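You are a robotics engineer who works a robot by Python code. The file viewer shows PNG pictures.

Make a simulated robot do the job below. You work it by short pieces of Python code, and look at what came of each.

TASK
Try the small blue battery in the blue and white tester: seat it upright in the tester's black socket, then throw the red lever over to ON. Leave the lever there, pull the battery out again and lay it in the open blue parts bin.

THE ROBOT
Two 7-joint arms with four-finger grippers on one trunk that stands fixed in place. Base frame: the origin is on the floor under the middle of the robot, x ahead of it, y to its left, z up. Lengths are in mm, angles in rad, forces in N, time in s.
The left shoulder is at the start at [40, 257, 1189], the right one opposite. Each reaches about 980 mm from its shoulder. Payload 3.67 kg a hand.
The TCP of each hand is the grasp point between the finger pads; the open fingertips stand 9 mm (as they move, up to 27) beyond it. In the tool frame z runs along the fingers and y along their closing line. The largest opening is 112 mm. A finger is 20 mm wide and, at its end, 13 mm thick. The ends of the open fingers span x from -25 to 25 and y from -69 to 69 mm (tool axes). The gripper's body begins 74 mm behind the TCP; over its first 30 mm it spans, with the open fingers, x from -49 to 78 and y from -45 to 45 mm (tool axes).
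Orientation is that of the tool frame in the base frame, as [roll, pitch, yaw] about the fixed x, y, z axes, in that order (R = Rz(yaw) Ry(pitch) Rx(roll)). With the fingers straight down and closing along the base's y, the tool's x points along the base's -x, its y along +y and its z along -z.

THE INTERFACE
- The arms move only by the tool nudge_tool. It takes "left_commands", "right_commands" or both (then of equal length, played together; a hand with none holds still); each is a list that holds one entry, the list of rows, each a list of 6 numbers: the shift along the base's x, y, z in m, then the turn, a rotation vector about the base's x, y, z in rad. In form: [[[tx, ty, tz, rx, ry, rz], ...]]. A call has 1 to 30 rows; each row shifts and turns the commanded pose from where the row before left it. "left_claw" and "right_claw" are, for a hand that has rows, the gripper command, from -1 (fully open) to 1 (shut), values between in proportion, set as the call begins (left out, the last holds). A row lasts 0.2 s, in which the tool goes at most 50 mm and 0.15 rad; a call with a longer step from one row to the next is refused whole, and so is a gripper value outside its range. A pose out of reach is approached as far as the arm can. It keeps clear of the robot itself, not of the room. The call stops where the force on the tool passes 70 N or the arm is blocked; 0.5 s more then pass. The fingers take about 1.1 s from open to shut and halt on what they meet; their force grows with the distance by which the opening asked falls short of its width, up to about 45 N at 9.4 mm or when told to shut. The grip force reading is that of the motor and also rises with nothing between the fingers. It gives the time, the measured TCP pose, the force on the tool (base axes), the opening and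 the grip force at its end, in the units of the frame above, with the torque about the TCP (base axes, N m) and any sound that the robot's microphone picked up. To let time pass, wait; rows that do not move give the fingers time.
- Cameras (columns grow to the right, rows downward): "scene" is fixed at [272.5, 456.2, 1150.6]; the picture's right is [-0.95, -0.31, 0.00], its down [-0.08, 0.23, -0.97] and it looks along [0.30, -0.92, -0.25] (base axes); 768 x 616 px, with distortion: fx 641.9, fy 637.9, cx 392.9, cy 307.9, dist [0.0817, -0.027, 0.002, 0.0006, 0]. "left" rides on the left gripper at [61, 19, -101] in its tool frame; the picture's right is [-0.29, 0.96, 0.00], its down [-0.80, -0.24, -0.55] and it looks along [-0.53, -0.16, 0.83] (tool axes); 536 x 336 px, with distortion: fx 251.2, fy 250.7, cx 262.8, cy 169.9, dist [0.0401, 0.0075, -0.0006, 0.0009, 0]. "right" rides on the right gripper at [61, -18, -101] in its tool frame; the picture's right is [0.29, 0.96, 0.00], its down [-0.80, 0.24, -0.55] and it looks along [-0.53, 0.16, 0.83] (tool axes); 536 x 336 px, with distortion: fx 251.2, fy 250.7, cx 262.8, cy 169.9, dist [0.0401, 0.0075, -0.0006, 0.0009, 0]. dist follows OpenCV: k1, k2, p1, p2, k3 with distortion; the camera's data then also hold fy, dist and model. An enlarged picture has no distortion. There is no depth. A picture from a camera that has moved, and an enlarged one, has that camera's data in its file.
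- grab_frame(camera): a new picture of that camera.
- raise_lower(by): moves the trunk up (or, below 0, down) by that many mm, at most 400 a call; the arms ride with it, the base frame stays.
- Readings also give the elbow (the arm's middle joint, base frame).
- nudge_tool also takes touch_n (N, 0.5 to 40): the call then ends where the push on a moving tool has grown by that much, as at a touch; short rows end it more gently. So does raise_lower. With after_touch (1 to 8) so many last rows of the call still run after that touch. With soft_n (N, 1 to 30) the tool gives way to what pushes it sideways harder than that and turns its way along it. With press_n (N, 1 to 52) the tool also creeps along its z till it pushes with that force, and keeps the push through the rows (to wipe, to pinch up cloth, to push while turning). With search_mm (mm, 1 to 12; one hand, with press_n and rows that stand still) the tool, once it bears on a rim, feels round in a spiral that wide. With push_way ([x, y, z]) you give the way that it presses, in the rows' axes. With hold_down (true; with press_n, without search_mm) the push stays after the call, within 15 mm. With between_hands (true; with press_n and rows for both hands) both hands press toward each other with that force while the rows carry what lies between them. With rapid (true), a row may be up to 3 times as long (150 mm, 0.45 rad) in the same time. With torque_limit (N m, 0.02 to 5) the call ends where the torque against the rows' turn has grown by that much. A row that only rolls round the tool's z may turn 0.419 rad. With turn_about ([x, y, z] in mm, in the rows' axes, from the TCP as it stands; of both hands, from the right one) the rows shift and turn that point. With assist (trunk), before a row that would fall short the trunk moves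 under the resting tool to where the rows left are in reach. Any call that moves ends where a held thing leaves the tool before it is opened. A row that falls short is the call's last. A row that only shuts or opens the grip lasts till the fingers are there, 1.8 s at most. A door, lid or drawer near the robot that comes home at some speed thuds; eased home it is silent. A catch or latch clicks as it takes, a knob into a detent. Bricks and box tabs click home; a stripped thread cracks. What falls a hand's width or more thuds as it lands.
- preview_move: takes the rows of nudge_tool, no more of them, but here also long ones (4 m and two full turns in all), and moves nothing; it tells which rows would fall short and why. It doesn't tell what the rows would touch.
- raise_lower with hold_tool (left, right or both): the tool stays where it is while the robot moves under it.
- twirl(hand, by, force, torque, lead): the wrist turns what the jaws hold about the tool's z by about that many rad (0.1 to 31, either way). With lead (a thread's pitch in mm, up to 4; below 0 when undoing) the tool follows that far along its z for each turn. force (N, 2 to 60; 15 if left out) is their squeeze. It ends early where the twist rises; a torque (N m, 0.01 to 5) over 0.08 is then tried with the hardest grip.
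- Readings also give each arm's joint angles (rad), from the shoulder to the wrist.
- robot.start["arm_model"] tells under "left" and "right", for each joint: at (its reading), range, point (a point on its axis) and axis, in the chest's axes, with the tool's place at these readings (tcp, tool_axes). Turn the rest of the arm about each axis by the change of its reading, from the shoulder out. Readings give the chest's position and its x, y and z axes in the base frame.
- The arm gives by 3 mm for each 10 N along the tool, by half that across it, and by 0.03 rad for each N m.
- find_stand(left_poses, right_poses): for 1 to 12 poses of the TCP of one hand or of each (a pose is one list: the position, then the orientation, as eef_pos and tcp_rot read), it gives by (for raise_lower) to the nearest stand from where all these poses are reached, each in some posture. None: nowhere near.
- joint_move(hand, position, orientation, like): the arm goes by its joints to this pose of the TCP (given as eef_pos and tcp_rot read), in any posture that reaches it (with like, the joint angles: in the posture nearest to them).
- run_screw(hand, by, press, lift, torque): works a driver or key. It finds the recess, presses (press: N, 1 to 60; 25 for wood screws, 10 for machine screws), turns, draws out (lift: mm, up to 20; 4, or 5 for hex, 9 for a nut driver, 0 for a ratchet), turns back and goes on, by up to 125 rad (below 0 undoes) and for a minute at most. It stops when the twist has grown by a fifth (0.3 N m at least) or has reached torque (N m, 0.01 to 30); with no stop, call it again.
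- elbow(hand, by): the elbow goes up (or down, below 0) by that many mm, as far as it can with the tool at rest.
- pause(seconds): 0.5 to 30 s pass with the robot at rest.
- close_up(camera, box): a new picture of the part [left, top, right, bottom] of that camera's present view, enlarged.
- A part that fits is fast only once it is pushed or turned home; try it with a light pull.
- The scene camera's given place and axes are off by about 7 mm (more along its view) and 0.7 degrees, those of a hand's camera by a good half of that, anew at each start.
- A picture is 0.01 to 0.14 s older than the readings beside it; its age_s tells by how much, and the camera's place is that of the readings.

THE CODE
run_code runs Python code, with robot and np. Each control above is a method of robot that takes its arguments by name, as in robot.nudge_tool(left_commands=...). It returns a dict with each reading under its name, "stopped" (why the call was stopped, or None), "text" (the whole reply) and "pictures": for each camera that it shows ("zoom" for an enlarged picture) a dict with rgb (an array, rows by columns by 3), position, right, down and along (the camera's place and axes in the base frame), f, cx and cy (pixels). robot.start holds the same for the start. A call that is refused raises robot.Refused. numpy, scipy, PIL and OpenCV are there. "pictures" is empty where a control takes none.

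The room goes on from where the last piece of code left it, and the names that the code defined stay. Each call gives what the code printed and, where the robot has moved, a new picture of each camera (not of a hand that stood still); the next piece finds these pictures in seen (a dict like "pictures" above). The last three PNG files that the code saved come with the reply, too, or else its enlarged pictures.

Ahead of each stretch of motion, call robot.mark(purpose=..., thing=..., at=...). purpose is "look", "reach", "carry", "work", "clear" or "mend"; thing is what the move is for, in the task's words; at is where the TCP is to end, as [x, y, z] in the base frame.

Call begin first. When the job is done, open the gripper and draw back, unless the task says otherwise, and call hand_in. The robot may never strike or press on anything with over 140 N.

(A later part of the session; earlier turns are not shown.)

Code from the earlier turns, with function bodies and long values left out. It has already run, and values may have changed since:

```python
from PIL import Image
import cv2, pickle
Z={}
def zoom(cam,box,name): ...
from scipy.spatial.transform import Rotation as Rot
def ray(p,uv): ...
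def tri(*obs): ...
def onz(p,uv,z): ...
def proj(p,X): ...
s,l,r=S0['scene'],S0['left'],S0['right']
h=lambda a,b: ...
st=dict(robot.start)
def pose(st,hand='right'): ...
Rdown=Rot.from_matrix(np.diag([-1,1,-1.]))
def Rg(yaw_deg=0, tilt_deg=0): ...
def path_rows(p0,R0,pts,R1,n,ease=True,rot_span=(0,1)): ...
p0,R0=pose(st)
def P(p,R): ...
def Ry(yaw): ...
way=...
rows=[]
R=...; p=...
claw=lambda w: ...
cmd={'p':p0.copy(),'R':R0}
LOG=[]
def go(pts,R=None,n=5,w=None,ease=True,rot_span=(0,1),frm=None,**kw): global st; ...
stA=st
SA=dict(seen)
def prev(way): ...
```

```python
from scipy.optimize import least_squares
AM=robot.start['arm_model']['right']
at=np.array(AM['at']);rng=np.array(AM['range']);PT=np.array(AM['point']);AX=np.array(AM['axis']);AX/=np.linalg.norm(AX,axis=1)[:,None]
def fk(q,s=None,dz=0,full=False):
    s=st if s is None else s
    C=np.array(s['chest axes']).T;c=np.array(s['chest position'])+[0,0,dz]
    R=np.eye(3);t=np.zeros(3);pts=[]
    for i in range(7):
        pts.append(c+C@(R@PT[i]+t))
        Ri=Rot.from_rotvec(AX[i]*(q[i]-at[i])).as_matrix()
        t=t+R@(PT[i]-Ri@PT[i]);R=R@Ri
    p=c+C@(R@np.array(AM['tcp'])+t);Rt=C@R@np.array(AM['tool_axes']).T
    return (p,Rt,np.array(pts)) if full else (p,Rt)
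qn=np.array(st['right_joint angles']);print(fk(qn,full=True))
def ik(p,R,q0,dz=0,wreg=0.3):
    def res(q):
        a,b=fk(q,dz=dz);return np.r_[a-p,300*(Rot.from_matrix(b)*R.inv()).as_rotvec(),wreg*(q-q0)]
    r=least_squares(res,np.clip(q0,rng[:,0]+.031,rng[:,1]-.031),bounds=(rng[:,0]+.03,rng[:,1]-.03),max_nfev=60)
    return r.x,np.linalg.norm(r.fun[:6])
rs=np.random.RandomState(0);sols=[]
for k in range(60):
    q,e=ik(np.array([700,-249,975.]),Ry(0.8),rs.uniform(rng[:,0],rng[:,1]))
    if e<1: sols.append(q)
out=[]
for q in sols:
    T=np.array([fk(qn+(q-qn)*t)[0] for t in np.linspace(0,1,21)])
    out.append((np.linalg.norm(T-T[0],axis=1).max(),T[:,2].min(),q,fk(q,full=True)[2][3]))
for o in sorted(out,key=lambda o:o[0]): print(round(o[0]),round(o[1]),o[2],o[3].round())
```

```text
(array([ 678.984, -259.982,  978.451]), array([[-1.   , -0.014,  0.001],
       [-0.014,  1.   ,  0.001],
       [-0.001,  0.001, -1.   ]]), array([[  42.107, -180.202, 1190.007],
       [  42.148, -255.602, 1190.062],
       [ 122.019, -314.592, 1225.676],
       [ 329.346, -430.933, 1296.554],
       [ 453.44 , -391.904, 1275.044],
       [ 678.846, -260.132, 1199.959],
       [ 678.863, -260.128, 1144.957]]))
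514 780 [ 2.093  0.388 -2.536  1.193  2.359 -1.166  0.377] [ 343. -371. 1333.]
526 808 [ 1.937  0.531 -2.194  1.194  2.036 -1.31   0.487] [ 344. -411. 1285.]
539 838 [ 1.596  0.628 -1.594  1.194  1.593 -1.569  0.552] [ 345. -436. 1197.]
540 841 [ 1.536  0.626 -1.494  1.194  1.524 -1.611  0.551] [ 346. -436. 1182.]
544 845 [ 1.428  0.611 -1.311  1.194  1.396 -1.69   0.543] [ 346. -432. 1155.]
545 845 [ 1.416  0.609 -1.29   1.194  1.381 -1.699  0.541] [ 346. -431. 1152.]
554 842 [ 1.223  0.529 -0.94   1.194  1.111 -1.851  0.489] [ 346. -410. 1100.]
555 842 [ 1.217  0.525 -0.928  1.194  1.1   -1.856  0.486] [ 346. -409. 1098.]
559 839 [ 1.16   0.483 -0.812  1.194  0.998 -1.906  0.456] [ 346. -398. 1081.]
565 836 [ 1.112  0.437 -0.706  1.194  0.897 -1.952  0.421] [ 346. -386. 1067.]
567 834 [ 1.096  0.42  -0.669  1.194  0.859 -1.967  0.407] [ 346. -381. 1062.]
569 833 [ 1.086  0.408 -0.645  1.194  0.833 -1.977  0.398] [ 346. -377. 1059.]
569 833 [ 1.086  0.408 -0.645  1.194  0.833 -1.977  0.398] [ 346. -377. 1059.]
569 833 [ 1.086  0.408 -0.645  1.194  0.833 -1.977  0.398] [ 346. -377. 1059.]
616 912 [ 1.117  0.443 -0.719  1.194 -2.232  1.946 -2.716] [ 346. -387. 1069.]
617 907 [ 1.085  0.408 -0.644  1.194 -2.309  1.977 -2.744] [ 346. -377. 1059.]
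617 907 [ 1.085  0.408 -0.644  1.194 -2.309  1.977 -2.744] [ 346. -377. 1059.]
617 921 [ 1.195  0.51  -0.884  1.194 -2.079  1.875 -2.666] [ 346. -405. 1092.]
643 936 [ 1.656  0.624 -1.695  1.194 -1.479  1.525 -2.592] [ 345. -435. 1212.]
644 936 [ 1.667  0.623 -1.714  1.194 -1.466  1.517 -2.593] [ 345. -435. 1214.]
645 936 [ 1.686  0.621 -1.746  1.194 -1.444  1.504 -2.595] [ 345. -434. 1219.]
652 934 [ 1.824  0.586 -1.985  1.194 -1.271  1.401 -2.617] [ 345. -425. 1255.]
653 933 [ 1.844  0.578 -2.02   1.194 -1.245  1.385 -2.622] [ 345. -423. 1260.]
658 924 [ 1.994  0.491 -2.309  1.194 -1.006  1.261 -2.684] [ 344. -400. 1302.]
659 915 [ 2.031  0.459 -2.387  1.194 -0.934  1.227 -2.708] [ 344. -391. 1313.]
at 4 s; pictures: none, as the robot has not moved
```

```python
def up(name,k=2,box=None):
    im=Z[name]['rgb'];Image.fromarray(im).resize((im.shape[1]*k,im.shape[0]*k),Image.BICUBIC).save(name+'_up.png')
A=Z['rA_bat']
for n,a,b in [('--',(105,116),(238,202)),('-+',(249,161),(320,219)),('++',(215,258),(298,257)),('+-',(75,213),(216,239)),('bot--',(104,71),(212,97))]:
    print(n,tri((A,a),(Z['r_bat'],b)))
print('lip',tri((A,(415,141)),(Z['r_tip'],(238,258))))
for n,a,b in [('-+',(249,161),(250,237)),('++',(215,258),(148,222)),('+-',(75,213),(240,155))]:
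    print(n,'scene',tri((A,a),(Z['s_bat'],b)))
print('lip',tri((A,(415,141)),(Z['s_tip'],(270,150))))
for u in [(415,141),(423,190),(428,206),(438,218),(452,224),(468,225),(490,219),(535,202)]: print(onz(A,u,908))
print('low wall',onz(A,(340,55),860),onz(A,(326,0),860))
zoom('right',[170,55,250,105],'rA_f1');zoom('right',[290,100,370,150],'rA_f2');zoom('right',[250,55,305,97],'rA_b2')
```

```text
-- (array([ 666.351, -266.674,  840.816]), [1.5, 1.5])
-+ (array([ 665.855, -241.449,  840.851]), [1.5, 1.5])
++ (array([ 683.048, -240.546,  839.399]), [1.0, 1.0])
+- (array([ 683.012, -266.342,  839.49 ]), [1.0, 1.0])
bot-- (array([ 666.742, -266.027,  796.231]), [1.1, 1.1])
lip (array([ 643.525, -237.91 ,  918.156]), [1.2, 1.2])
-+ scene (array([ 671.95 , -236.234,  834.152]), [6.2, 6.2])
++ scene (array([ 688.849, -236.434,  833.992]), [5.3, 5.3])
+- scene (array([ 689.077, -262.847,  834.13 ]), [5.7, 5.7])
lip (array([ 649.101, -232.11 ,  911.095]), [5.7, 5.7])
[ 644.333 -233.931  908.   ]
[ 649.25  -230.584  908.   ]
[ 650.81  -229.183  908.   ]
[ 651.763 -227.385  908.   ]
[ 651.91  -225.418  908.   ]
[ 651.43  -223.477  908.   ]
[ 649.956 -221.213  908.   ]
[ 646.452 -216.883  908.   ]
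low wall [ 643.178 -236.105  860.   ] [ 636.959 -240.97   860.   ]
rA_f1 (332, 536, 3) 1682.5 618.9 763.5
rA_f2 (332, 536, 3) 1668.9 -174.9 463.1
rA_b2 (332, 536, 3) 2013.7 150.8 913.8
at 4 s; pictures: rA_f1.png, rA_f2.png, rA_b2.png
```

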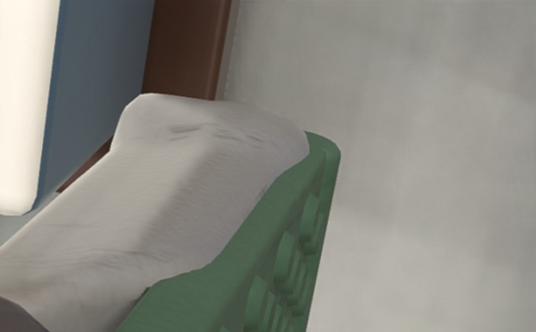

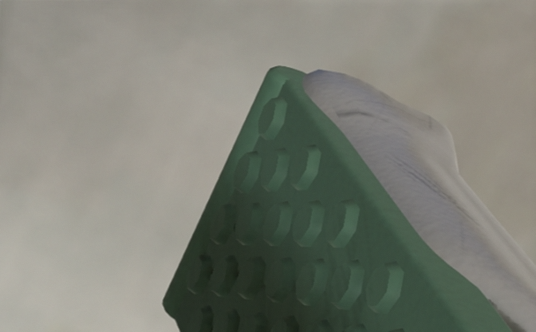

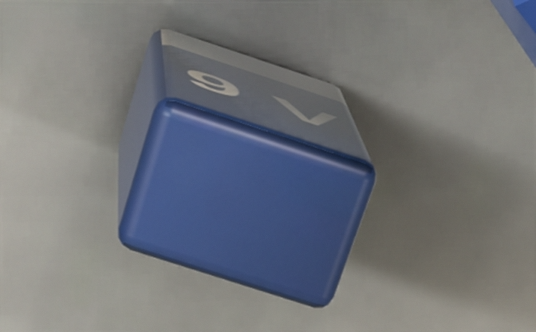

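```python
# observations: (camera name, picture, uv, point name or fixed spec)
OBS=[]
def ob(cam,pic,uv,name,sig=None): OBS.append((cam,pic,uv,name,sig))
for n,a,b in [('b++',(148,222),(298,257)),('b-+',(250,237),(320,219)),('b+-',(240,155),(216,239)),('bb-+',(268,532),(287,113))]:
    ob('scene',Z['s_bat'],a,n);ob('right',Z['r_bat'],b,n)
ob('right',Z['r_bat'],(238,202),'b--');ob('right',Z['r_bat'],(212,97),'bb--')
for n,a in [('b--',(161,99)),('b-+',(377,166)),('b++',(327,309)),('b+-',(118,243)),('bb--',(159,29)),('bb-+',(340,87))]: ob('right',Z['rA_b2'],a,n)
ob('left',Z['l_bat'],(289,217),'b++');ob('left',Z['l_bat'],(203,196),'b--')
for n,a,b in [('s++',(304,187),(265,256)),('s-+',(463,197),(293,172)),('s--',(541,146),(135,143)),('s+-',(389,134),(112,224)),('sb--',(543,268),(145,82)),('green',(263,314),(405,229))]:
    ob('scene',Z['s_sock'],a,n);ob('right',Z['r_sock'],b,n)
for n,a,b in [('levtip',(460,283),(301,205)),('levbase',(489,418),(250,128)),('orange',(134,402),(276,297)),('corner-+',(497,585),(472,91))]:
    ob('scene',Z['s_sock'],a,n);ob('right',Z['r_lev'],b,n)
ob('scene',Z['s_tip'],(270,150),'lip');ob('right',Z['r_tip'],(238,258),'lip');ob('left',Z['l_bat'],(195,243),'lip');ob('right',A,(415,141),'lip')
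for n,a,b,c in [('lab1',h(246,798),h(459,430),h(574,524)),('lab2',h(337,807),h(437,394),h(586,490)),('board',h(923,743),h(79,171),h(504,213))]:
    ob('scene',s,a,n,1);ob('left',l,b,n,1);ob('right',r,c,n,1)
ob('right',SA['right'],(222.5,180.5),'lab2',1);ob('right',SA['right'],(215.5,219.5),'lab1',1)
ob('scene',s,h(1073,744),'tc',1.5);ob('right',r,h(461,66),'tc',1)
s0=robot.start
def fo(cam,pic,uv,stt,hand,x,sgn,zk,sig): ob(cam,pic,uv,(pose(stt,hand),x,sgn*stt[hand+'_width']/2,zk),sig)
for x,u in zip([-25,-5,5,25],[(438,375),(543,373),(589,371),(698,369)]): fo('scene',Z['s_lh'],u,s0,'left',x,-1,0,6)
for x,u in zip([-25,-5,5,25],[(241,557),(311,557),(341,557),(411,557)]): fo('scene',Z['s_rh'],u,s0,'right',x,-1,0,4)
for x,u in zip([5,25],[(444,411),(521,417)]): fo('scene',Z['sA_h'],u,stA,'right',x,-1,1,3)
fo('right',Z['rA_f1'],(341,143),stA,'right',25,-1,1,7);fo('right',Z['rA_f2'],(269,64),stA,'right',25,1,1,7);fo('right',Z['rA_f2'],(161,301),stA,'right',5,1,1,7)
for x,g,u in [(25,-1,(262,123)),(25,1,(810,286)),(5,1,(762,356)),(-5,1,(738,391)),(-25,1,(702,443))]: fo('right',r,h(*u),s0,'right',x,g,0,1.5)
for x,g,u in [(25,1,(771,138)),(5,1,(773,228)),(-5,1,(773,266)),(-25,1,(775,335)),(25,-1,(292,279)),(5,-1,(329,345)),(-5,-1,(349,372)),(-25,-1,(381,423))]: fo('left',l,h(*u),s0,'left',x,g,0,1.5)
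CAMS=['scene','right','left'];CAL={c:np.zeros(6) for c in CAMS}
def corr(cam,p,e=None):
    e=CAL[cam] if e is None else e
    M=np.array([p['right'],p['down'],p['along']]).T
    M2=M@Rot.from_rotvec(e[3:]).as_matrix()
    q=dict(p);q['position']=p['position']+M@e[:3];q['right'],q['down'],q['along']=M2.T;return q
def BA(verbose=True):
    global PTS,ZT
    names=sorted({o[3] for o in OBS if isinstance(o[3],str)})
    X0=np.array([tri(*[(o[1],o[2]) for o in OBS if isinstance(o[3],str) and o[3]==n])[0] for n in names])
    sp=np.r_[4,4,7,[.007]*3,2.4,2.4,3,[.0042]*3,2.4,2.4,3,[.0042]*3]
    def res(v):
        E=v[:18].reshape(3,6);zt=v[18:21];X=v[21:].reshape(-1,3);o=[v[:18]/sp,(zt-[9,24,26])/[1,3,3]]
        for cam,p,uv,n,sig in OBS:
            if isinstance(n,str): x=X[names.index(n)]
            else: x=n[0][0]+n[0][1].apply([n[1],n[2],zt[n[3]]])
            if sig is None:
                d=np.linalg.norm(x-p['position']);sig=p['f']*np.hypot(0.0008,0.4/d)
            o.append((proj(corr(cam,p,E[CAMS.index(cam)]),x)-uv)/sig)
        return np.concatenate(o)
    R=least_squares(res,np.r_[np.zeros(18),9,24,26,X0.ravel()],x_scale='jac',loss='soft_l1')
    for i,c in enumerate(CAMS): CAL[c]=R.x[6*i:6*i+6];print(c,CAL[c][:3],np.degrees(CAL[c][3:]))
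    ZT=R.x[18:21];PTS=dict(zip(names,R.x[21:].reshape(-1,3)));print('zt',ZT,'rms',np.sqrt((R.fun**2).mean()))
    sd=np.sqrt(np.diag(np.linalg.inv(R.jac.T@R.jac)))[21:].reshape(-1,3)
    for n,d in zip(names,sd): print(n,PTS[n].round(1),d.round(1))
    for o,e in zip(OBS,R.fun[21:].reshape(-1,2)):
        if np.abs(e).max()>1.8: print('res',o[0],o[2],o[3] if isinstance(o[3],str) else o[3][1:],e)
BA()
```

```text
scene [ 4.999  1.388 -2.515] [-0.439  0.122 -0.305]
right [ 0.096 -0.887 14.419] [0.276 0.38  0.089]
left [-3.89   1.163 -1.039] [-0.248 -0.05  -0.308]
zt [ 8.49  26.783 26.   ] rms 0.6364368233941042
b++ [ 687.4 -236.2  825.8] [0.6 0.5 1.8]
b+- [ 687.7 -261.7  825.7] [0.6 0.5 1.9]
b-+ [ 671.1 -236.3  825.6] [0.6 0.6 1.8]
b-- [ 671.5 -261.7  825.7] [0.6 0.5 2. ]
bb-+ [ 671.  -236.5  781.5] [0.6 0.6 1.9]
bb-- [ 671.3 -261.3  781.9] [0.7 0.7 2.1]
board [ 461.2 -498.9  788.6] [1.5 2.3 3.5]
corner-+ [ 597.5 -331.2  849. ] [0.9 0.8 1.7]
green [ 668.7 -406.9  861.3] [0.9 0.8 1.8]
lab1 [ 912.9 -262.5  778.6] [2.1 1.3 2.8]
lab2 [ 839.3 -268.5  777.5] [2.  1.3 2.8]
levbase [ 619.7 -383.2  856.2] [0.9 0.8 1.7]
levtip [ 619.6 -372.1  881.3] [0.8 0.7 1.7]
lip [ 649.1 -233.   903.1] [0.4 0.4 1.5]
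orange [ 668.6 -359.1  860.9] [0.9 0.8 1.8]
s++ [ 676.1 -440.   873.1] [1.  0.8 1.8]
s+- [ 677.  -477.5  872.5] [1.  0.8 1.9]
s-+ [ 647.9 -441.   873.7] [0.9 0.8 1.8]
s-- [ 649.9 -478.4  873.1] [1.1 0.8 1.9]
sb-- [ 649.5 -477.8  851.5] [1.1 0.8 1.9]
tc [ 349.6 -569.9  778.8] [1.7 2.1 3.1]
res left (39.25, 85.25) board [-1.874  0.556]
res right (130.75, 61.25) (25, -56.05, 0) [-0.701 -2.239]
at 4 s; pictures: none, as the robot has not moved
```

```python
Ac=corr('right',A)
for u in [(415,141),(423,190),(428,206),(438,218),(452,224),(468,225),(490,219),(535,202)]: print(onz(Ac,u,903))
def Rt(yaw,lean): return Rot.from_euler('z',yaw,degrees=True)*Rot.from_euler('y',-lean,degrees=True)*Rdown
print(Rt(0,5).as_matrix())
for z in [975,1000,1030,1060]:
    for lean in [1,2,3,4,5]:
        R=Rt(0.8,lean);x=679.4-R.apply([15,0,18])[0]
        p,Rc=pose(st)
        rows=[list(map(float,np.r_[(np.array([x,-249,z])-p)/1000,(R*Rc.inv()).as_rotvec()]/3))]*3
        t=robot.preview_move(right_commands=[rows])['text']
        off=p-fk(qn)[0]
        def res(q):
            a,b=fk(np.r_[qn[0],q]);return np.r_[a+off-[x,-249,z],300*(Rot.from_matrix(b)*R.inv()).as_rotvec()]
        q=least_squares(res,qn[1:]).x
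        print(z,lean,round(x,1),'j2',round(q[0],3),t[:135])
```

```text
[ 648.981 -232.959  903.   ]
[ 653.669 -229.754  903.   ]
[ 655.156 -228.413  903.   ]
[ 656.063 -226.693  903.   ]
[ 656.201 -224.811  903.   ]
[ 655.739 -222.953  903.   ]
[ 654.329 -220.787  903.   ]
[ 650.977 -216.641  903.   ]
[[-0.996  0.     0.087]
 [ 0.     1.     0.   ]
 [-0.087  0.    -0.996]]
975 1 694.1 j2 2.594 right hand would fall short: row 2, 3 (row 2: joint 1, 2 at its end (1 is at the shoulder); short by 8.0 mm and 0.0 rad; another postur
975 2 693.8 j2 2.579 right hand would fall short: row 2 (row 2: joint 1, 2 at its end (1 is at the shoulder); short by 7.0 mm and 0.017 rad; another posture
975 3 693.4 j2 2.565 right hand would fall short: row 3 (row 3: joint 1, 2 at its end (1 is at the shoulder); short by 7.0 mm and 0.017 rad; another posture
975 4 693.1 j2 2.551 every row is in reach
975 5 692.8 j2 2.537 every row is in reach
1000 1 694.1 j2 2.572 right hand would fall short: row 3 (row 3: joint 1, 2 at its end (1 is at the shoulder); short by 11.0 mm and 0.0 rad; another posture 
1000 2 693.8 j2 2.558 every row is in reach
1000 3 693.4 j2 2.544 every row is in reach
1000 4 693.1 j2 2.531 every row is in reach
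1000 5 692.8 j2 2.518 every row is in reach
1030 1 694.1 j2 2.555 every row is in reach
1030 2 693.8 j2 2.541 every row is in reach
1030 3 693.4 j2 2.528 every row is in reach
1030 4 693.1 j2 2.515 every row is in reach
1030 5 692.8 j2 2.502 every row is in reach
1060 1 694.1 j2 2.547 every row is in reach
1060 2 693.8 j2 2.533 every row is in reach
1060 3 693.4 j2 2.52 every row is in reach
1060 4 693.1 j2 2.507 every row is in reach
1060 5 692.8 j2 2.494 every row is in reach
at 4 s; pictures: scene
```

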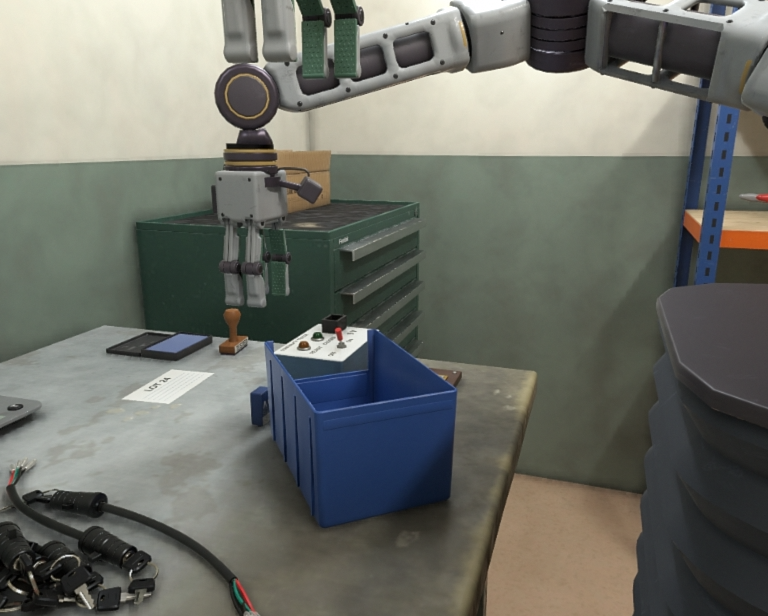

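```python
robot.mark(purpose='reach',thing='small blue battery',at=[693.5,-249,835])
go([[693.5,-249,976]],Rt(0.8,4.5),n=3)
if 'out of reach' not in st['text']:
    st=robot.raise_lower(by=-108);print(st['text'])
stB=st
```

```text
max step 6.8090536033972855 0.035038842331266466
clock: 5.4
left_eef_pos: [507.8, -37.6, 1210.4]
left_tcp_rot: [3.139, -0.001, -3.139]
left_contact_force: [0.3, 0.0, -0.3]
left_ft_torque: [0.0, -0.03, 0.0]
left_width: 112.1
left_finger_force: 0.0
left_joint angles: [1.738, 0.218, -1.173, 1.484, 1.707, -2.012, 1.33]
left_elbow: [381.5, 300.9, 1258.4]
right_eef_pos: [692.5, -249.5, 977.9]
right_tcp_rot: [-3.14, 0.081, -3.129]
right_contact_force: [-0.7, 0.2, 0.2]
right_ft_torque: [0.01, 0.01, 0.0]
right_width: 51.5
right_finger_force: 0.1
right_joint angles: [-1.133, 2.552, 0.908, 1.342, 1.983, -1.213, 0.565]
right_elbow: [326.9, -431.3, 1301.1]
right joints allow a turn about the tool's z of: [2.443, -3.491]
trunk travel left (down, up): [-310.0, 204.0]
chest position: [6.7, -1.5, 1189.0]
chest axes: [[1.0, 0.0, -0.0054], [0.0, 1.0, 0.0011], [0.0054, -0.0011, 1.0]]
clock: 7.4
left_eef_pos: [506.9, -37.9, 1105.0]
left_tcp_rot: [3.139, -0.001, -3.139]
left_contact_force: [0.3, 0.7, 0.5]
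left_ft_torque: [0.01, 0.02, 0.01]
left_width: 112.1
left_finger_force: 0.0
left_joint angles: [1.737, 0.216, -1.169, 1.482, 1.703, -2.016, 1.328]
left_elbow: [382.3, 301.3, 1156.1]
right_eef_pos: [692.5, -250.2, 871.9]
right_tcp_rot: [-3.14, 0.081, -3.129]
right_contact_force: [0.0, 0.4, 0.0]
right_ft_torque: [-0.03, 0.04, 0.04]
right_width: 51.5
right_finger_force: 0.0
right_joint angles: [-1.138, 2.546, 0.92, 1.342, 1.974, -1.22, 0.569]
right_elbow: [327.0, -433.9, 1192.9]
trunk travel left (down, up): [-202.0, 312.0]
chest position: [4.6, -0.6, 1083.7]
chest axes: [[1.0, 0.0, -0.0052], [0.0, 1.0, 0.0011], [0.0052, -0.0011, 1.0]]
at 7 s; pictures: scene, right, left
```

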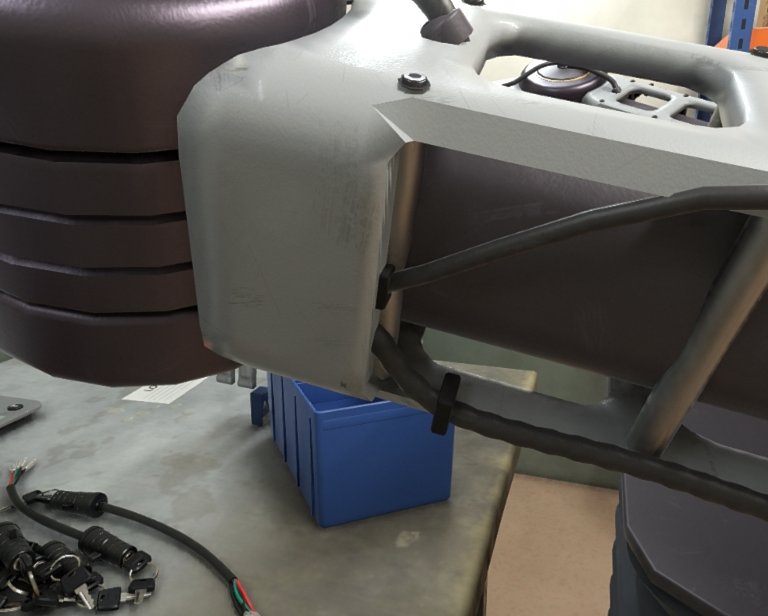

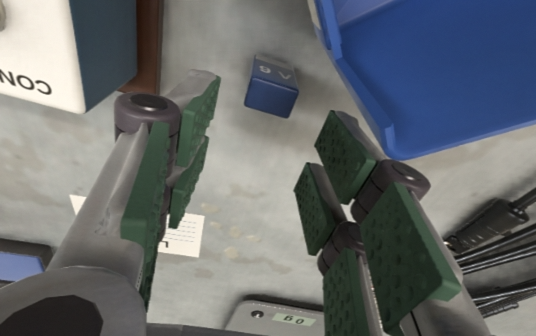

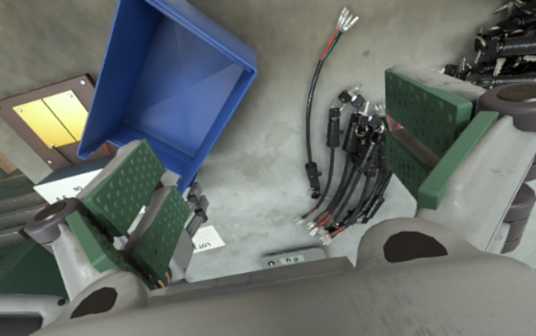

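```python
SB=dict(seen)
def overlay(name,cam,pts,lines=()):
    p=corr(cam,Z[name]);im=Z[name]['rgb'].copy();k=2 if cam!='scene' else 1
    im=cv2.resize(im,None,fx=k,fy=k,interpolation=cv2.INTER_CUBIC)
    f=lambda X:tuple(int(round(v)) for v in (proj(p,X)+.5)*k-.5)
    for X in pts: cv2.circle(im,f(X),3,(255,255,0),1)
    for a,b in lines: cv2.line(im,f(a),f(b),(255,0,255),1)
    Image.fromarray(im).save(name+'.png')
zoom('right',[215,48,335,123],'rB_bat');overlay('rB_bat','right',[PTS[n] for n in ['b++','b+-','b-+','b--','bb-+','bb--']])
zoom('right',[310,100,450,200],'rB_tip');overlay('rB_tip','right',[PTS['lip'],[656.2,-224.8,903]])
zoom('scene',[205,365,285,429],'sB');overlay('sB','scene',[PTS[n] for n in ['b++','b+-','b-+']])
```

```text
rB_bat (332, 536, 3) 1124.1 213.9 540.8
rB_tip (332, 536, 3) 835.8 -113.8 231.6
sB (614, 768, 3) 6144.6 1790.3 -544.7
at 7 s; pictures: rB_bat.png, rB_tip.png, sB.png
```

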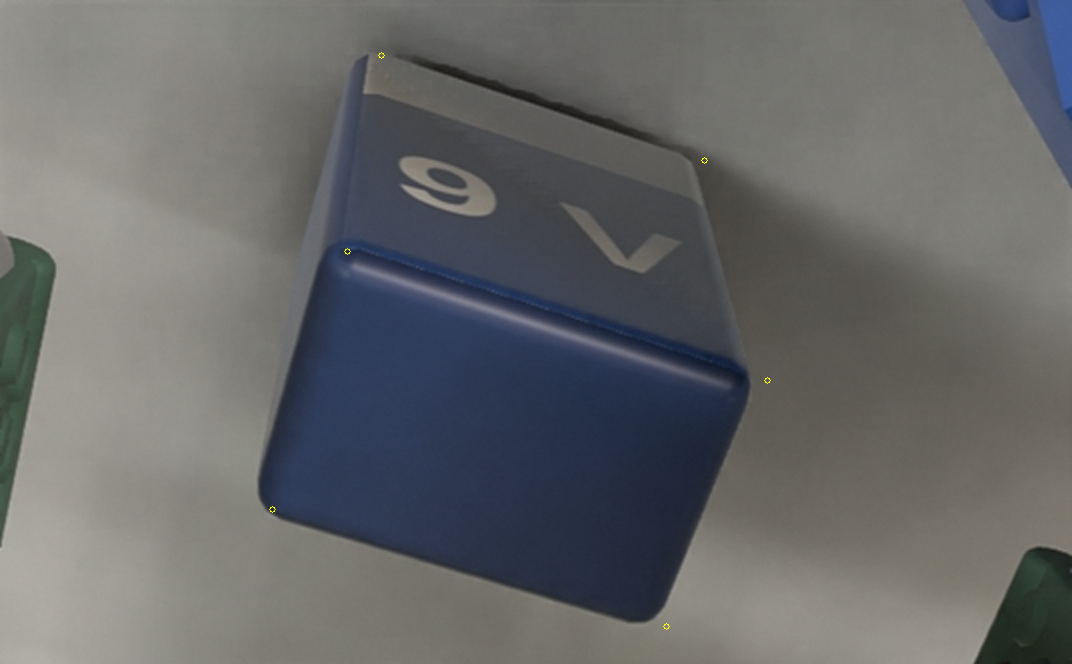

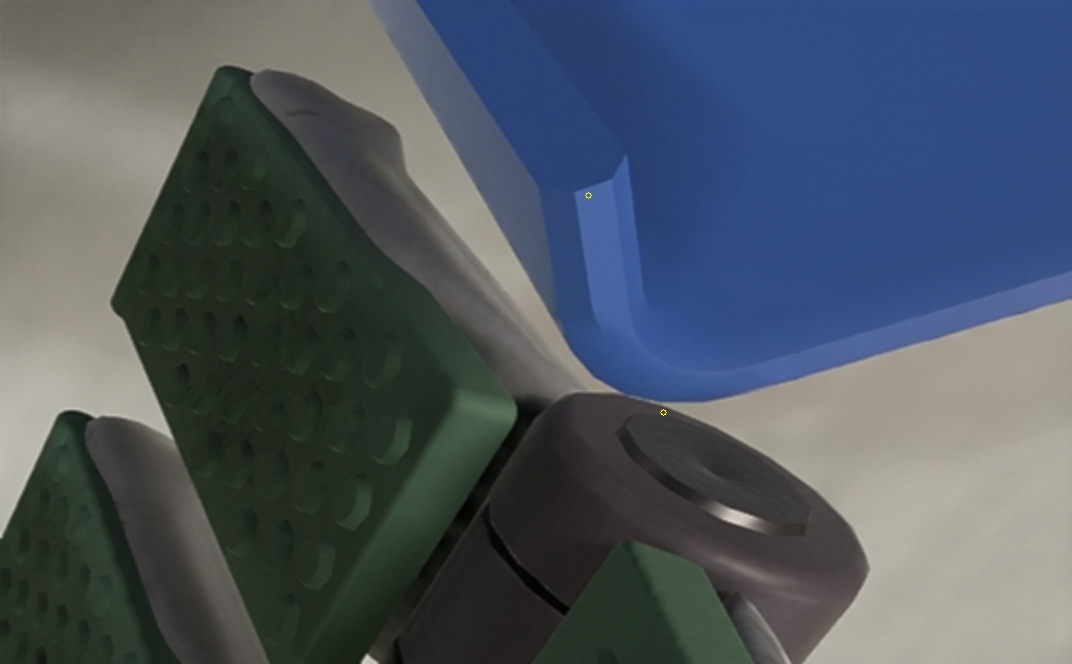

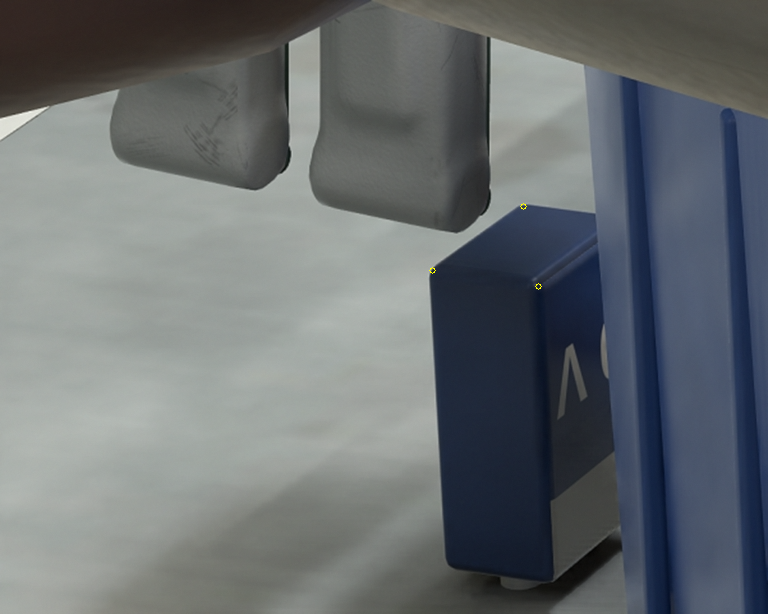

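```python
def brief(s):
    for ln in s['text'].split('\n'):
        if not ln.startswith(('left_','chest axes','right joints allow')): print(ln)
st=robot.raise_lower(by=-37,touch_n=6);brief(st)
if not st['stopped'] and abs(st['right_eef_pos'][2]-835)<3 and abs(st['right_eef_pos'][1]+249.7)<1.8:
    st=robot.nudge_tool(right_commands=[[[0]*6]],right_claw=claw(14));brief(st)
stC=st
```

```text
clock: 10.3
right_eef_pos: [692.3, -249.7, 831.9]
right_tcp_rot: [-3.14, 0.081, -3.129]
right_contact_force: [-0.1, 0.5, -0.6]
right_ft_torque: [-0.01, 0.02, -0.02]
right_width: 51.5
right_finger_force: 0.0
right_joint angles: [-1.136, 2.55, 0.913, 1.344, 1.979, -1.216, 0.567]
right_elbow: [327.7, -432.6, 1156.5]
trunk travel left (down, up): [-165.0, 349.0]
chest position: [6.2, -0.8, 1044.7]
at 10 s; pictures: scene, right, left
```

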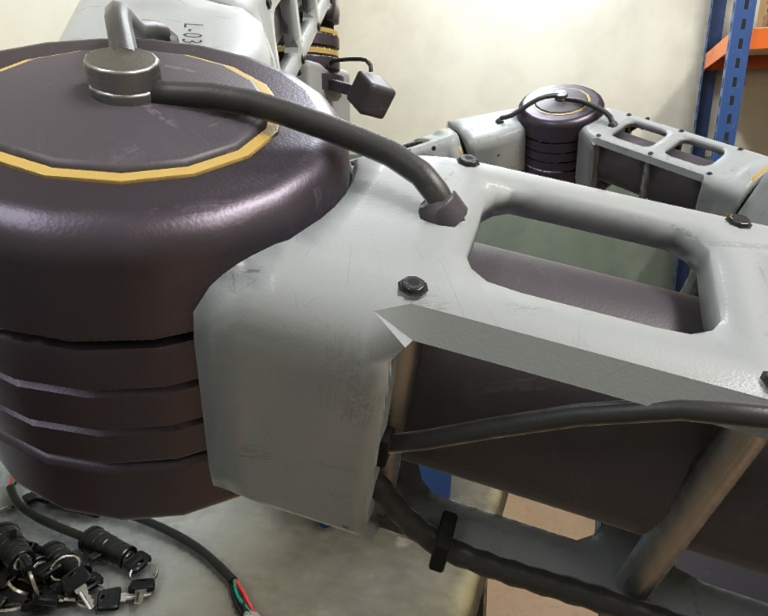

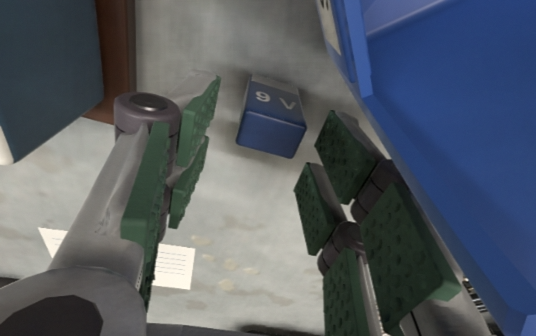

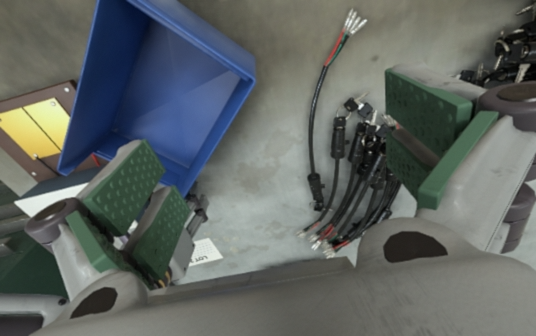

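```python
zoom('right',[210,62,350,162],'rC_open')
st=robot.nudge_tool(right_commands=[[[0]*6]],right_claw=claw(14));brief(st)
stC=st
zoom('right',[210,62,350,162],'rC_shut')
overlay('rC_open','right',[PTS[n] for n in ['b++','b+-','b-+','b--','bb-+','bb--']]);overlay('rC_shut','right',[PTS[n] for n in ['b++','b+-','b-+','b--','bb-+','bb--']])
```

```text
rC_open (332, 536, 3) 839.2 211.2 357.9
clock: 11.1
right_eef_pos: [692.8, -249.8, 831.9]
right_tcp_rot: [-3.14, 0.08, -3.129]
right_contact_force: [-1.0, 0.3, 0.1]
right_mean force: [0.02, 0.29, 0.22]
right_ft_torque: [-0.02, 0.0, 0.01]
right_width: 26.3
right_finger_force: 44.9
right_joint angles: [-1.136, 2.55, 0.915, 1.34, 1.981, -1.216, 0.565]
right_elbow: [325.3, -432.5, 1155.4]
trunk travel left (down, up): [-165.0, 349.0]
chest position: [6.3, -0.9, 1044.7]
rC_shut (332, 536, 3) 839.2 211.2 357.9
at 11 s; pictures: scene, right, rC_open.png, rC_shut.png
```

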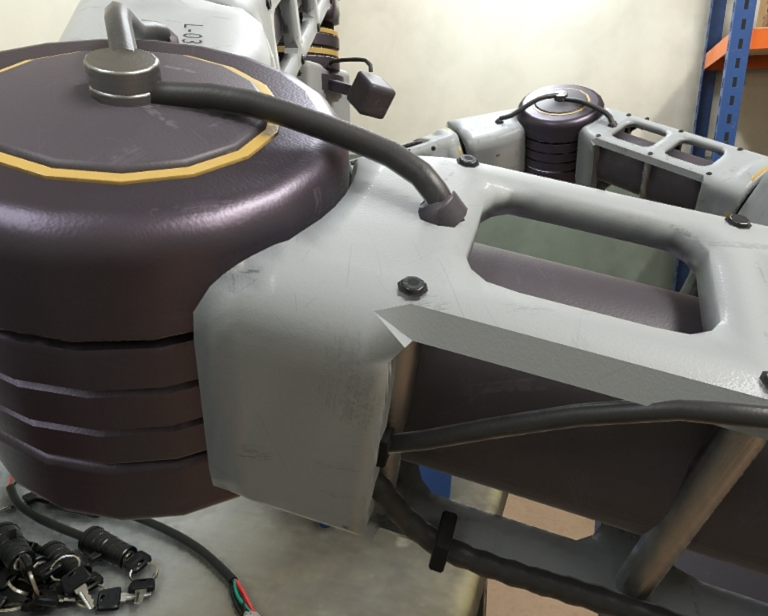

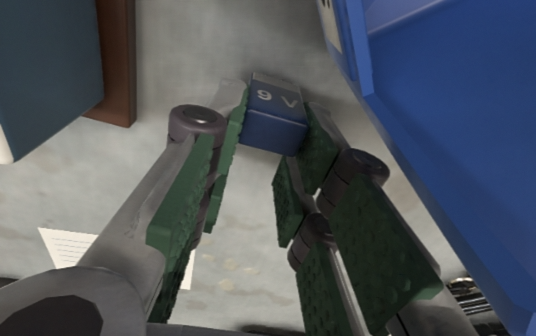

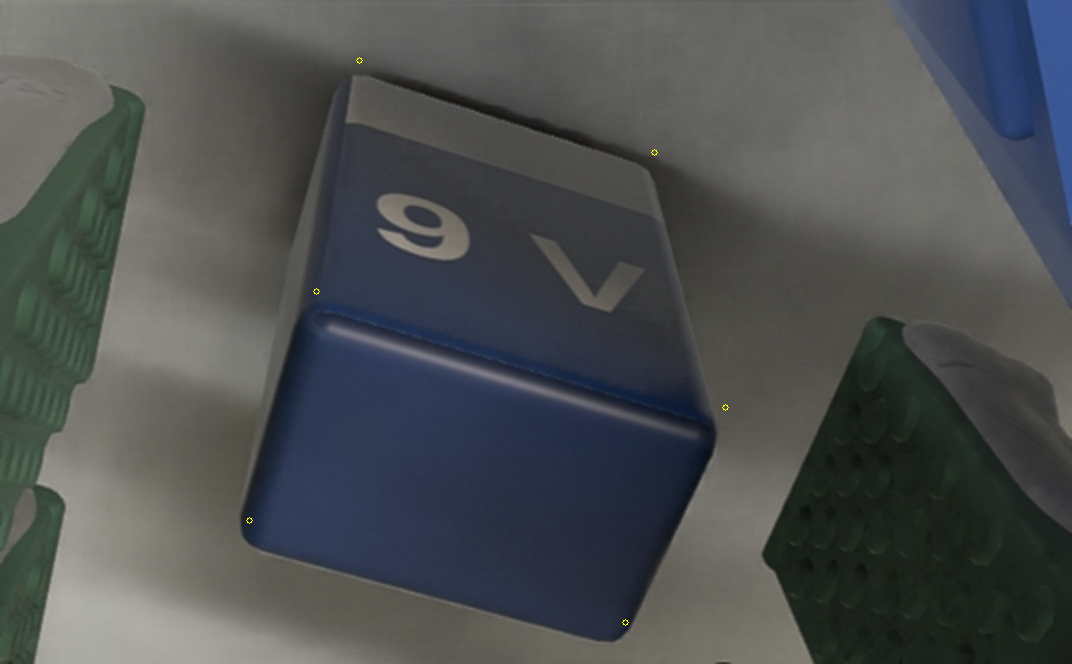

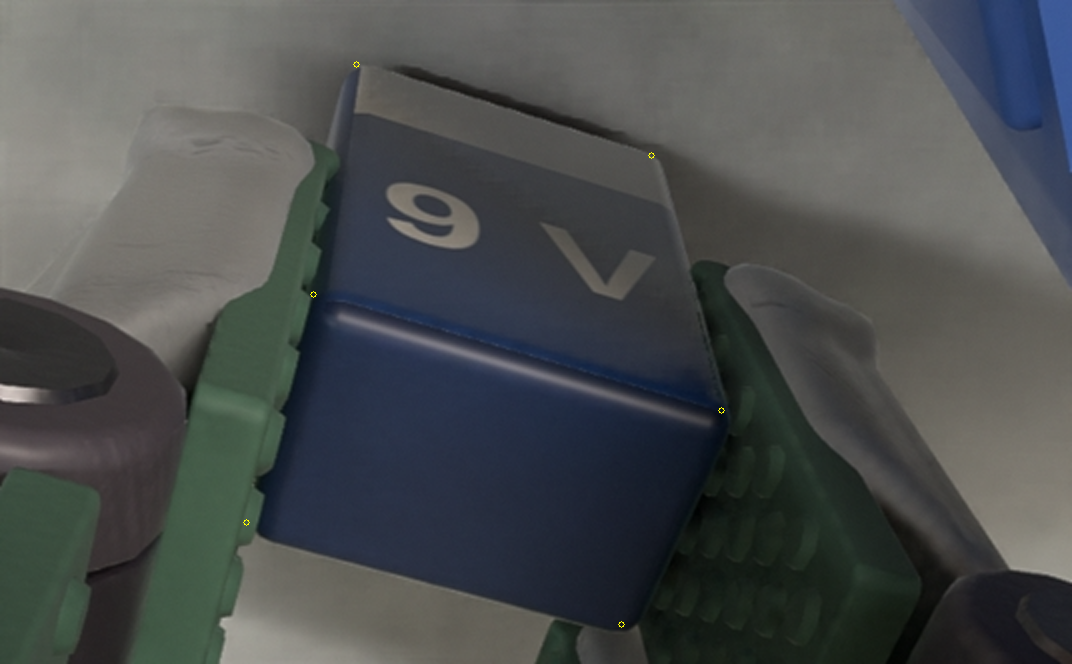

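```python
pg,Rgp=pose(stC)
bat_bot=Rgp.inv().apply(np.array([679.6,-249.3,778.3])-pg);print(bat_bot)
Rs=Rt(2.0,4.6)
tgt=np.array([662.7,-459.2,873.2+14])-Rs.apply(bat_bot);print(tgt)
robot.mark(purpose='carry',thing='small blue battery',at=[float(tgt[0]),float(tgt[1]),906])
st=robot.raise_lower(by=135);brief(st)
cmd['p'],cmd['R']=pose(st)
pts=[[683,-380,965],tgt]
t=robot.preview_move(right_commands=[path_rows(cmd['p'],cmd['R'],pts,Rs,8)+[[0,0,-.04,0,0,0]]])['text'];print(t)
if 'every row' in t and not st['stopped']:
    go(pts,Rs,n=8)
stD=st
```

```text
[17.434  0.75  52.373]
[ 675.896 -459.489  940.803]
clock: 13.3
right_eef_pos: [693.2, -249.9, 965.5]
right_tcp_rot: [-3.14, 0.08, -3.129]
right_contact_force: [0.3, 0.2, -0.6]
right_ft_torque: [0.0, 0.01, -0.03]
right_width: 26.3
right_finger_force: 45.1
right_joint angles: [-1.141, 2.548, 0.916, 1.344, 1.976, -1.215, 0.569]
right_elbow: [326.7, -432.5, 1287.4]
trunk travel left (down, up): [-300.0, 214.0]
chest position: [7.6, -2.4, 1179.5]
max step 34.548012956072874 0.0036693229046744305
every row is in reach
max step 34.548012956072874 0.0036693229046744305
clock: 15.4
left_eef_pos: [506.1, -37.6, 1199.8]
left_tcp_rot: [3.139, -0.001, -3.139]
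left_contact_force: [0.0, -0.6, 0.2]
left_ft_torque: [-0.01, -0.03, 0.0]
left_width: 112.1
left_finger_force: 0.0
left_joint angles: [1.735, 0.222, -1.169, 1.489, 1.705, -2.016, 1.33]
left_elbow: [384.3, 304.6, 1251.5]
right_eef_pos: [674.7, -458.3, 939.6]
right_tcp_rot: [-3.14, 0.083, -3.109]
right_contact_force: [-0.2, 0.6, -1.3]
right_ft_torque: [-0.04, -0.02, -0.02]
right_width: 26.3
right_finger_force: 44.9
right_joint angles: [-1.068, 2.293, 0.71, 1.271, 2.023, -1.164, 0.175]
right_elbow: [268.6, -508.3, 1280.4]
right joints allow a turn about the tool's z of: [2.967, -3.142]
trunk travel left (down, up): [-300.0, 214.0]
chest position: [6.2, -1.7, 1179.5]
chest axes: [[1.0, 0.0, -0.0052], [0.0, 1.0, 0.002], [0.0052, -0.002, 1.0]]
at 15 s; pictures: scene, right, left
```

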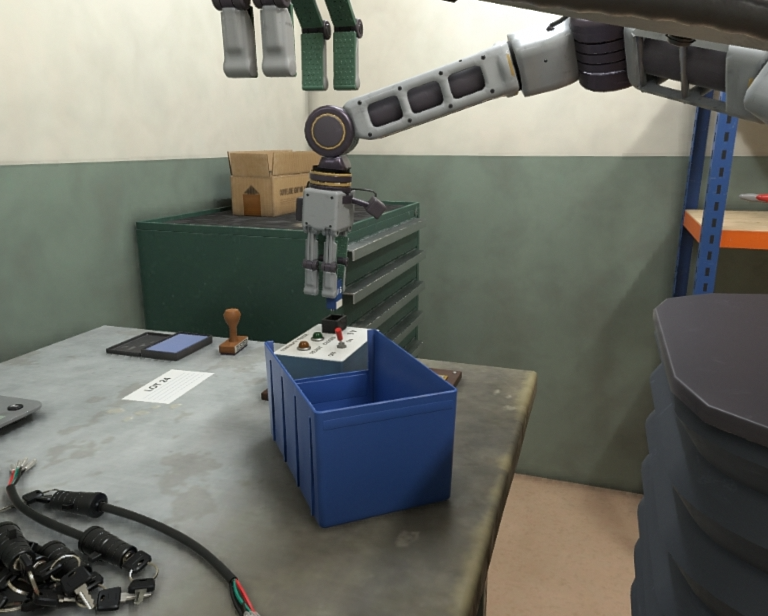

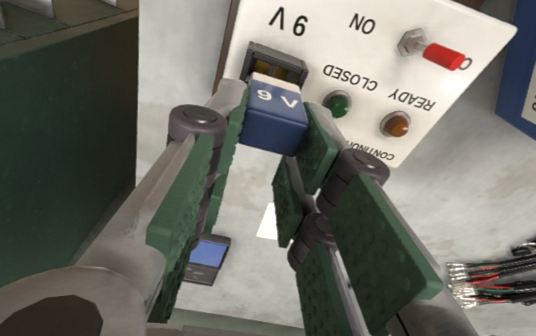

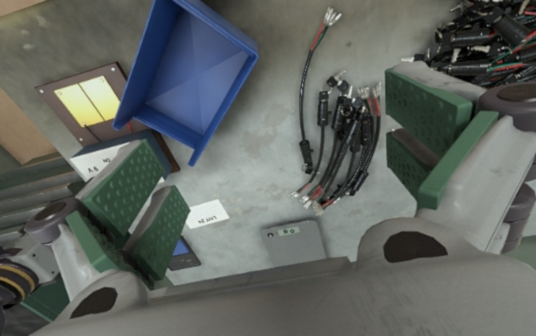

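```python
SD=dict(seen)
zoom('right',[228,35,328,98],'rD_s');overlay('rD_s','right',[PTS[n] for n in ['s++','s+-','s-+','s--','sb--']])
zoom('scene',[300,284,368,338],'sD');overlay('sD','scene',[PTS[n] for n in ['s++','s+-','s-+','s--','sb--']])
zoom('right',[315,15,495,145],'rD_l');overlay('rD_l','right',[PTS[n] for n in ['green','orange','levtip','levbase']])
```

```text
rD_s (332, 536, 3) 1346.9 187.4 715.0
sD (614, 768, 3) 7259.3 1049.5 271.7
rD_l (332, 536, 3) 649.3 -86.9 393.4
at 15 s; pictures: rD_s.png, sD.png, rD_l.png
```

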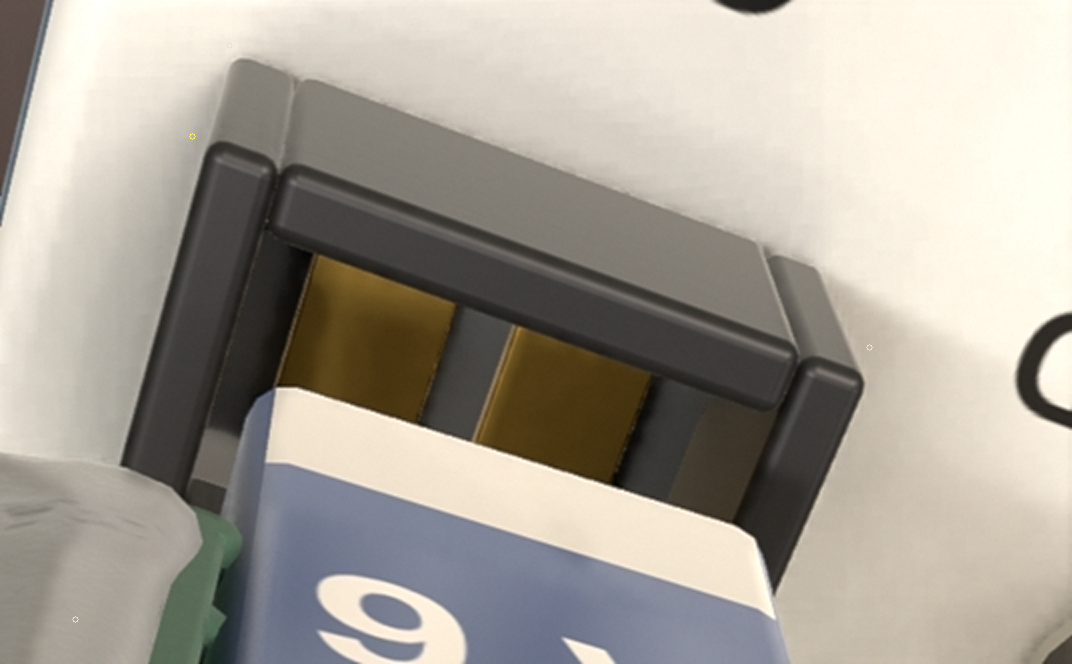

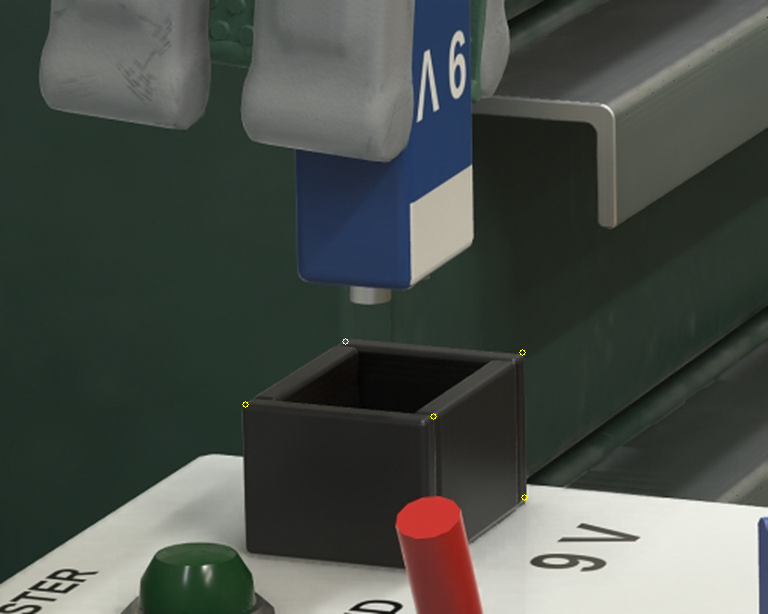

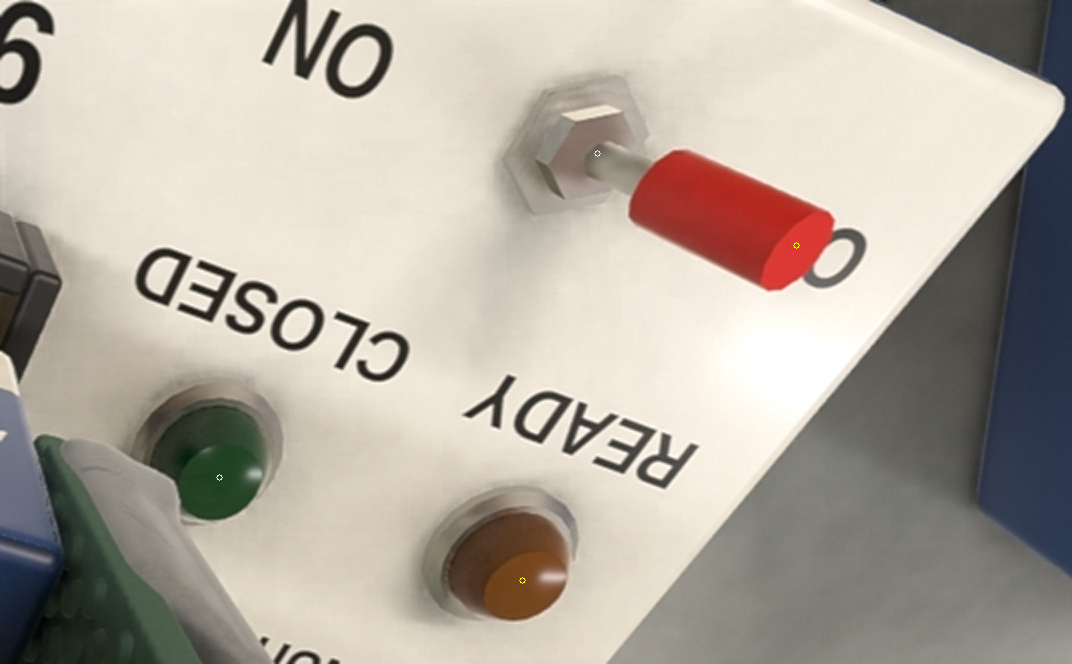

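```python
pd_,Rd=pose(st);D=corr('right',Z['rD_s']);Sd=corr('scene',Z['sD'])
bb=pd_+Rd.apply(bat_bot);print('pred bottom',bb)
def seg(p,a,b,z,k=2):
    a=onz(p,h(*a) if k==2 else a,z);b=onz(p,h(*b) if k==2 else b,z);d=b-a
    print(a.round(1),b.round(1),'mid',((a+b)/2).round(1),'len',np.linalg.norm(d).round(1),'yaw',np.degrees(np.arctan2(-d[0],d[1])).round(1))
print('socket inner near');seg(D,(270,237),(772,411),872.5)
print('socket outer base');seg(D,(234,55),(815,263),851.5)
print('socket outer top');seg(D,(208,140),(868,372),873)
print('left inner');seg(D,(262,232),(187,497),872.7)
print('right inner');seg(D,(778,412),(735,520),872.7)
print('bat bottom');seg(D,(300,388),(735,524),bb[2]+3.2)
print('bat band');seg(D,(290,463),(757,604),bb[2]+15);seg(D,(266,462),(776,618),bb[2]+15)
print('tri bat corners',tri((D,h(275,387)),(Sd,(472,245))),tri((D,h(755,537)),(Sd,(412,285))))
print('band',tri((D,h(266,462)),(Sd,(471,165))),tri((D,h(776,618)),(Sd,(410,204))))
print('tri sock corners',tri((D,h(210,145)),(Sd,(522,353))),tri((D,h(864,374)),(Sd,(430,416))))
def ony(p,uv,y):
    o,d=ray(p,uv);return o+d*(y-o[1])/d[1]
print('scene: battery +x edge',ony(Sd,(296,155),-445.5),ony(Sd,(298,272),-445.5),'-x edge',ony(Sd,(469,10),-470),ony(Sd,(473,238),-470))
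print('socket edges',ony(Sd,(244,410),-440.5),ony(Sd,(247,548),-440.5),ony(Sd,(523,360),-477.5),ony(Sd,(526,495),-477.5))
```

```text
pred bottom [ 661.653 -458.059  885.961]
socket inner near
[ 653.4 -473.   872.5] [ 653.  -444.2  872.5] mid [ 653.2 -458.6  872.5] len 28.8 yaw 0.8
socket outer base
[ 649.9 -477.4  851.5] [ 649.4 -440.8  851.5] mid [ 649.6 -459.1  851.5] len 36.6 yaw 0.8
socket outer top
[ 649.8 -477.5  873. ] [ 649.3 -440.3  873. ] mid [ 649.5 -458.9  873. ] len 37.2 yaw 0.9
left inner
[ 653.3 -473.5  872.7] [ 668.  -473.3  872.7] mid [ 660.6 -473.4  872.7] len 14.8 yaw -89.2
right inner
[ 652.9 -444.   872.7] [ 659.1 -443.8  872.7] mid [ 656.  -443.9  872.7] len 6.2 yaw -88.6
bat bottom
[ 655.3 -470.1  889.2] [ 654.5 -447.4  889.2] mid [ 654.9 -458.7  889.2] len 22.7 yaw 2.1
bat band
[ 655.1 -470.1  901. ] [ 654.1 -447.6  901. ] mid [ 654.6 -458.8  901. ] len 22.6 yaw 2.4
[ 655.4 -471.2  901. ] [ 654.5 -446.4  901. ] mid [ 654.9 -458.8  901. ] len 24.8 yaw 2.2
tri bat corners (array([ 654.876, -471.43 ,  890.456]), [0.4, 0.4]) (array([ 653.782, -446.745,  890.848]), [0.5, 0.5])
band (array([ 654.685, -471.338,  902.225]), [0.3, 0.3]) (array([ 653.723, -446.912,  902.404]), [0.3, 0.3])
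tri sock corners (array([ 649.696, -477.436,  873.317]), [0.2, 0.2]) (array([ 648.812, -440.813,  873.859]), [0.4, 0.4])
scene: battery +x edge [ 669.922 -445.5    908.33 ] [ 669.997 -445.5    891.459] -x edge [ 653.767 -470.     925.067] [ 653.677 -470.     891.814]
socket edges [ 676.465 -440.5    872.117] [ 676.5   -440.5    851.892] [ 649.318 -477.5    872.236] [ 649.129 -477.5    852.008]
at 15 s; pictures: none, as the robot has not moved
```

```python
Rs2=Rot.from_euler('z',-1.3,degrees=True)*Rd
x,y=pd_[0]+0.8,pd_[1]-0.1
rows=[[0.0005,-0.0001,-0.004,0,0,np.radians(-0.8)],[0.0003,0,-0.004,0,0,np.radians(-0.5)]]+[[0,0,-0.004,0,0,0]]*5+[[0,0,-0.002,0,0,0]]*5
st=robot.nudge_tool(right_commands=[rows],touch_n=6);brief(st);print(st['stopped'])
zoom('scene',[300,296,368,350],'sE');zoom('right',[210,45,420,175],'rE')
```

```text
clock: 18.6
right_eef_pos: [676.1, -460.0, 906.1]
right_tcp_rot: [-3.141, 0.083, -3.125]
right_contact_force: [-0.3, -0.1, -0.7]
right_ft_torque: [0.0, -0.04, 0.01]
right_width: 26.3
right_finger_force: 45.0
right_joint angles: [-1.126, 2.304, 0.705, 1.255, 2.023, -1.11, 0.188]
right_elbow: [277.7, -503.7, 1265.4]
trunk travel left (down, up): [-301.0, 213.0]
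chest position: [6.1, -1.5, 1179.3]
stopped in row 12 (right hand): the force on the tool changed by as much as was asked; the commanded pose now lies on the row's line, as far along as the tool got
stopped in row 12 (right hand): the force on the tool changed by as much as was asked; the commanded pose now lies on the row's line, as far along as the tool got
sE (614, 768, 3) 7259.3 1049.5 135.8
rE (332, 536, 3) 647.7 136.8 318.6
at 19 s; pictures: scene, right, sE.png, rE.png
```

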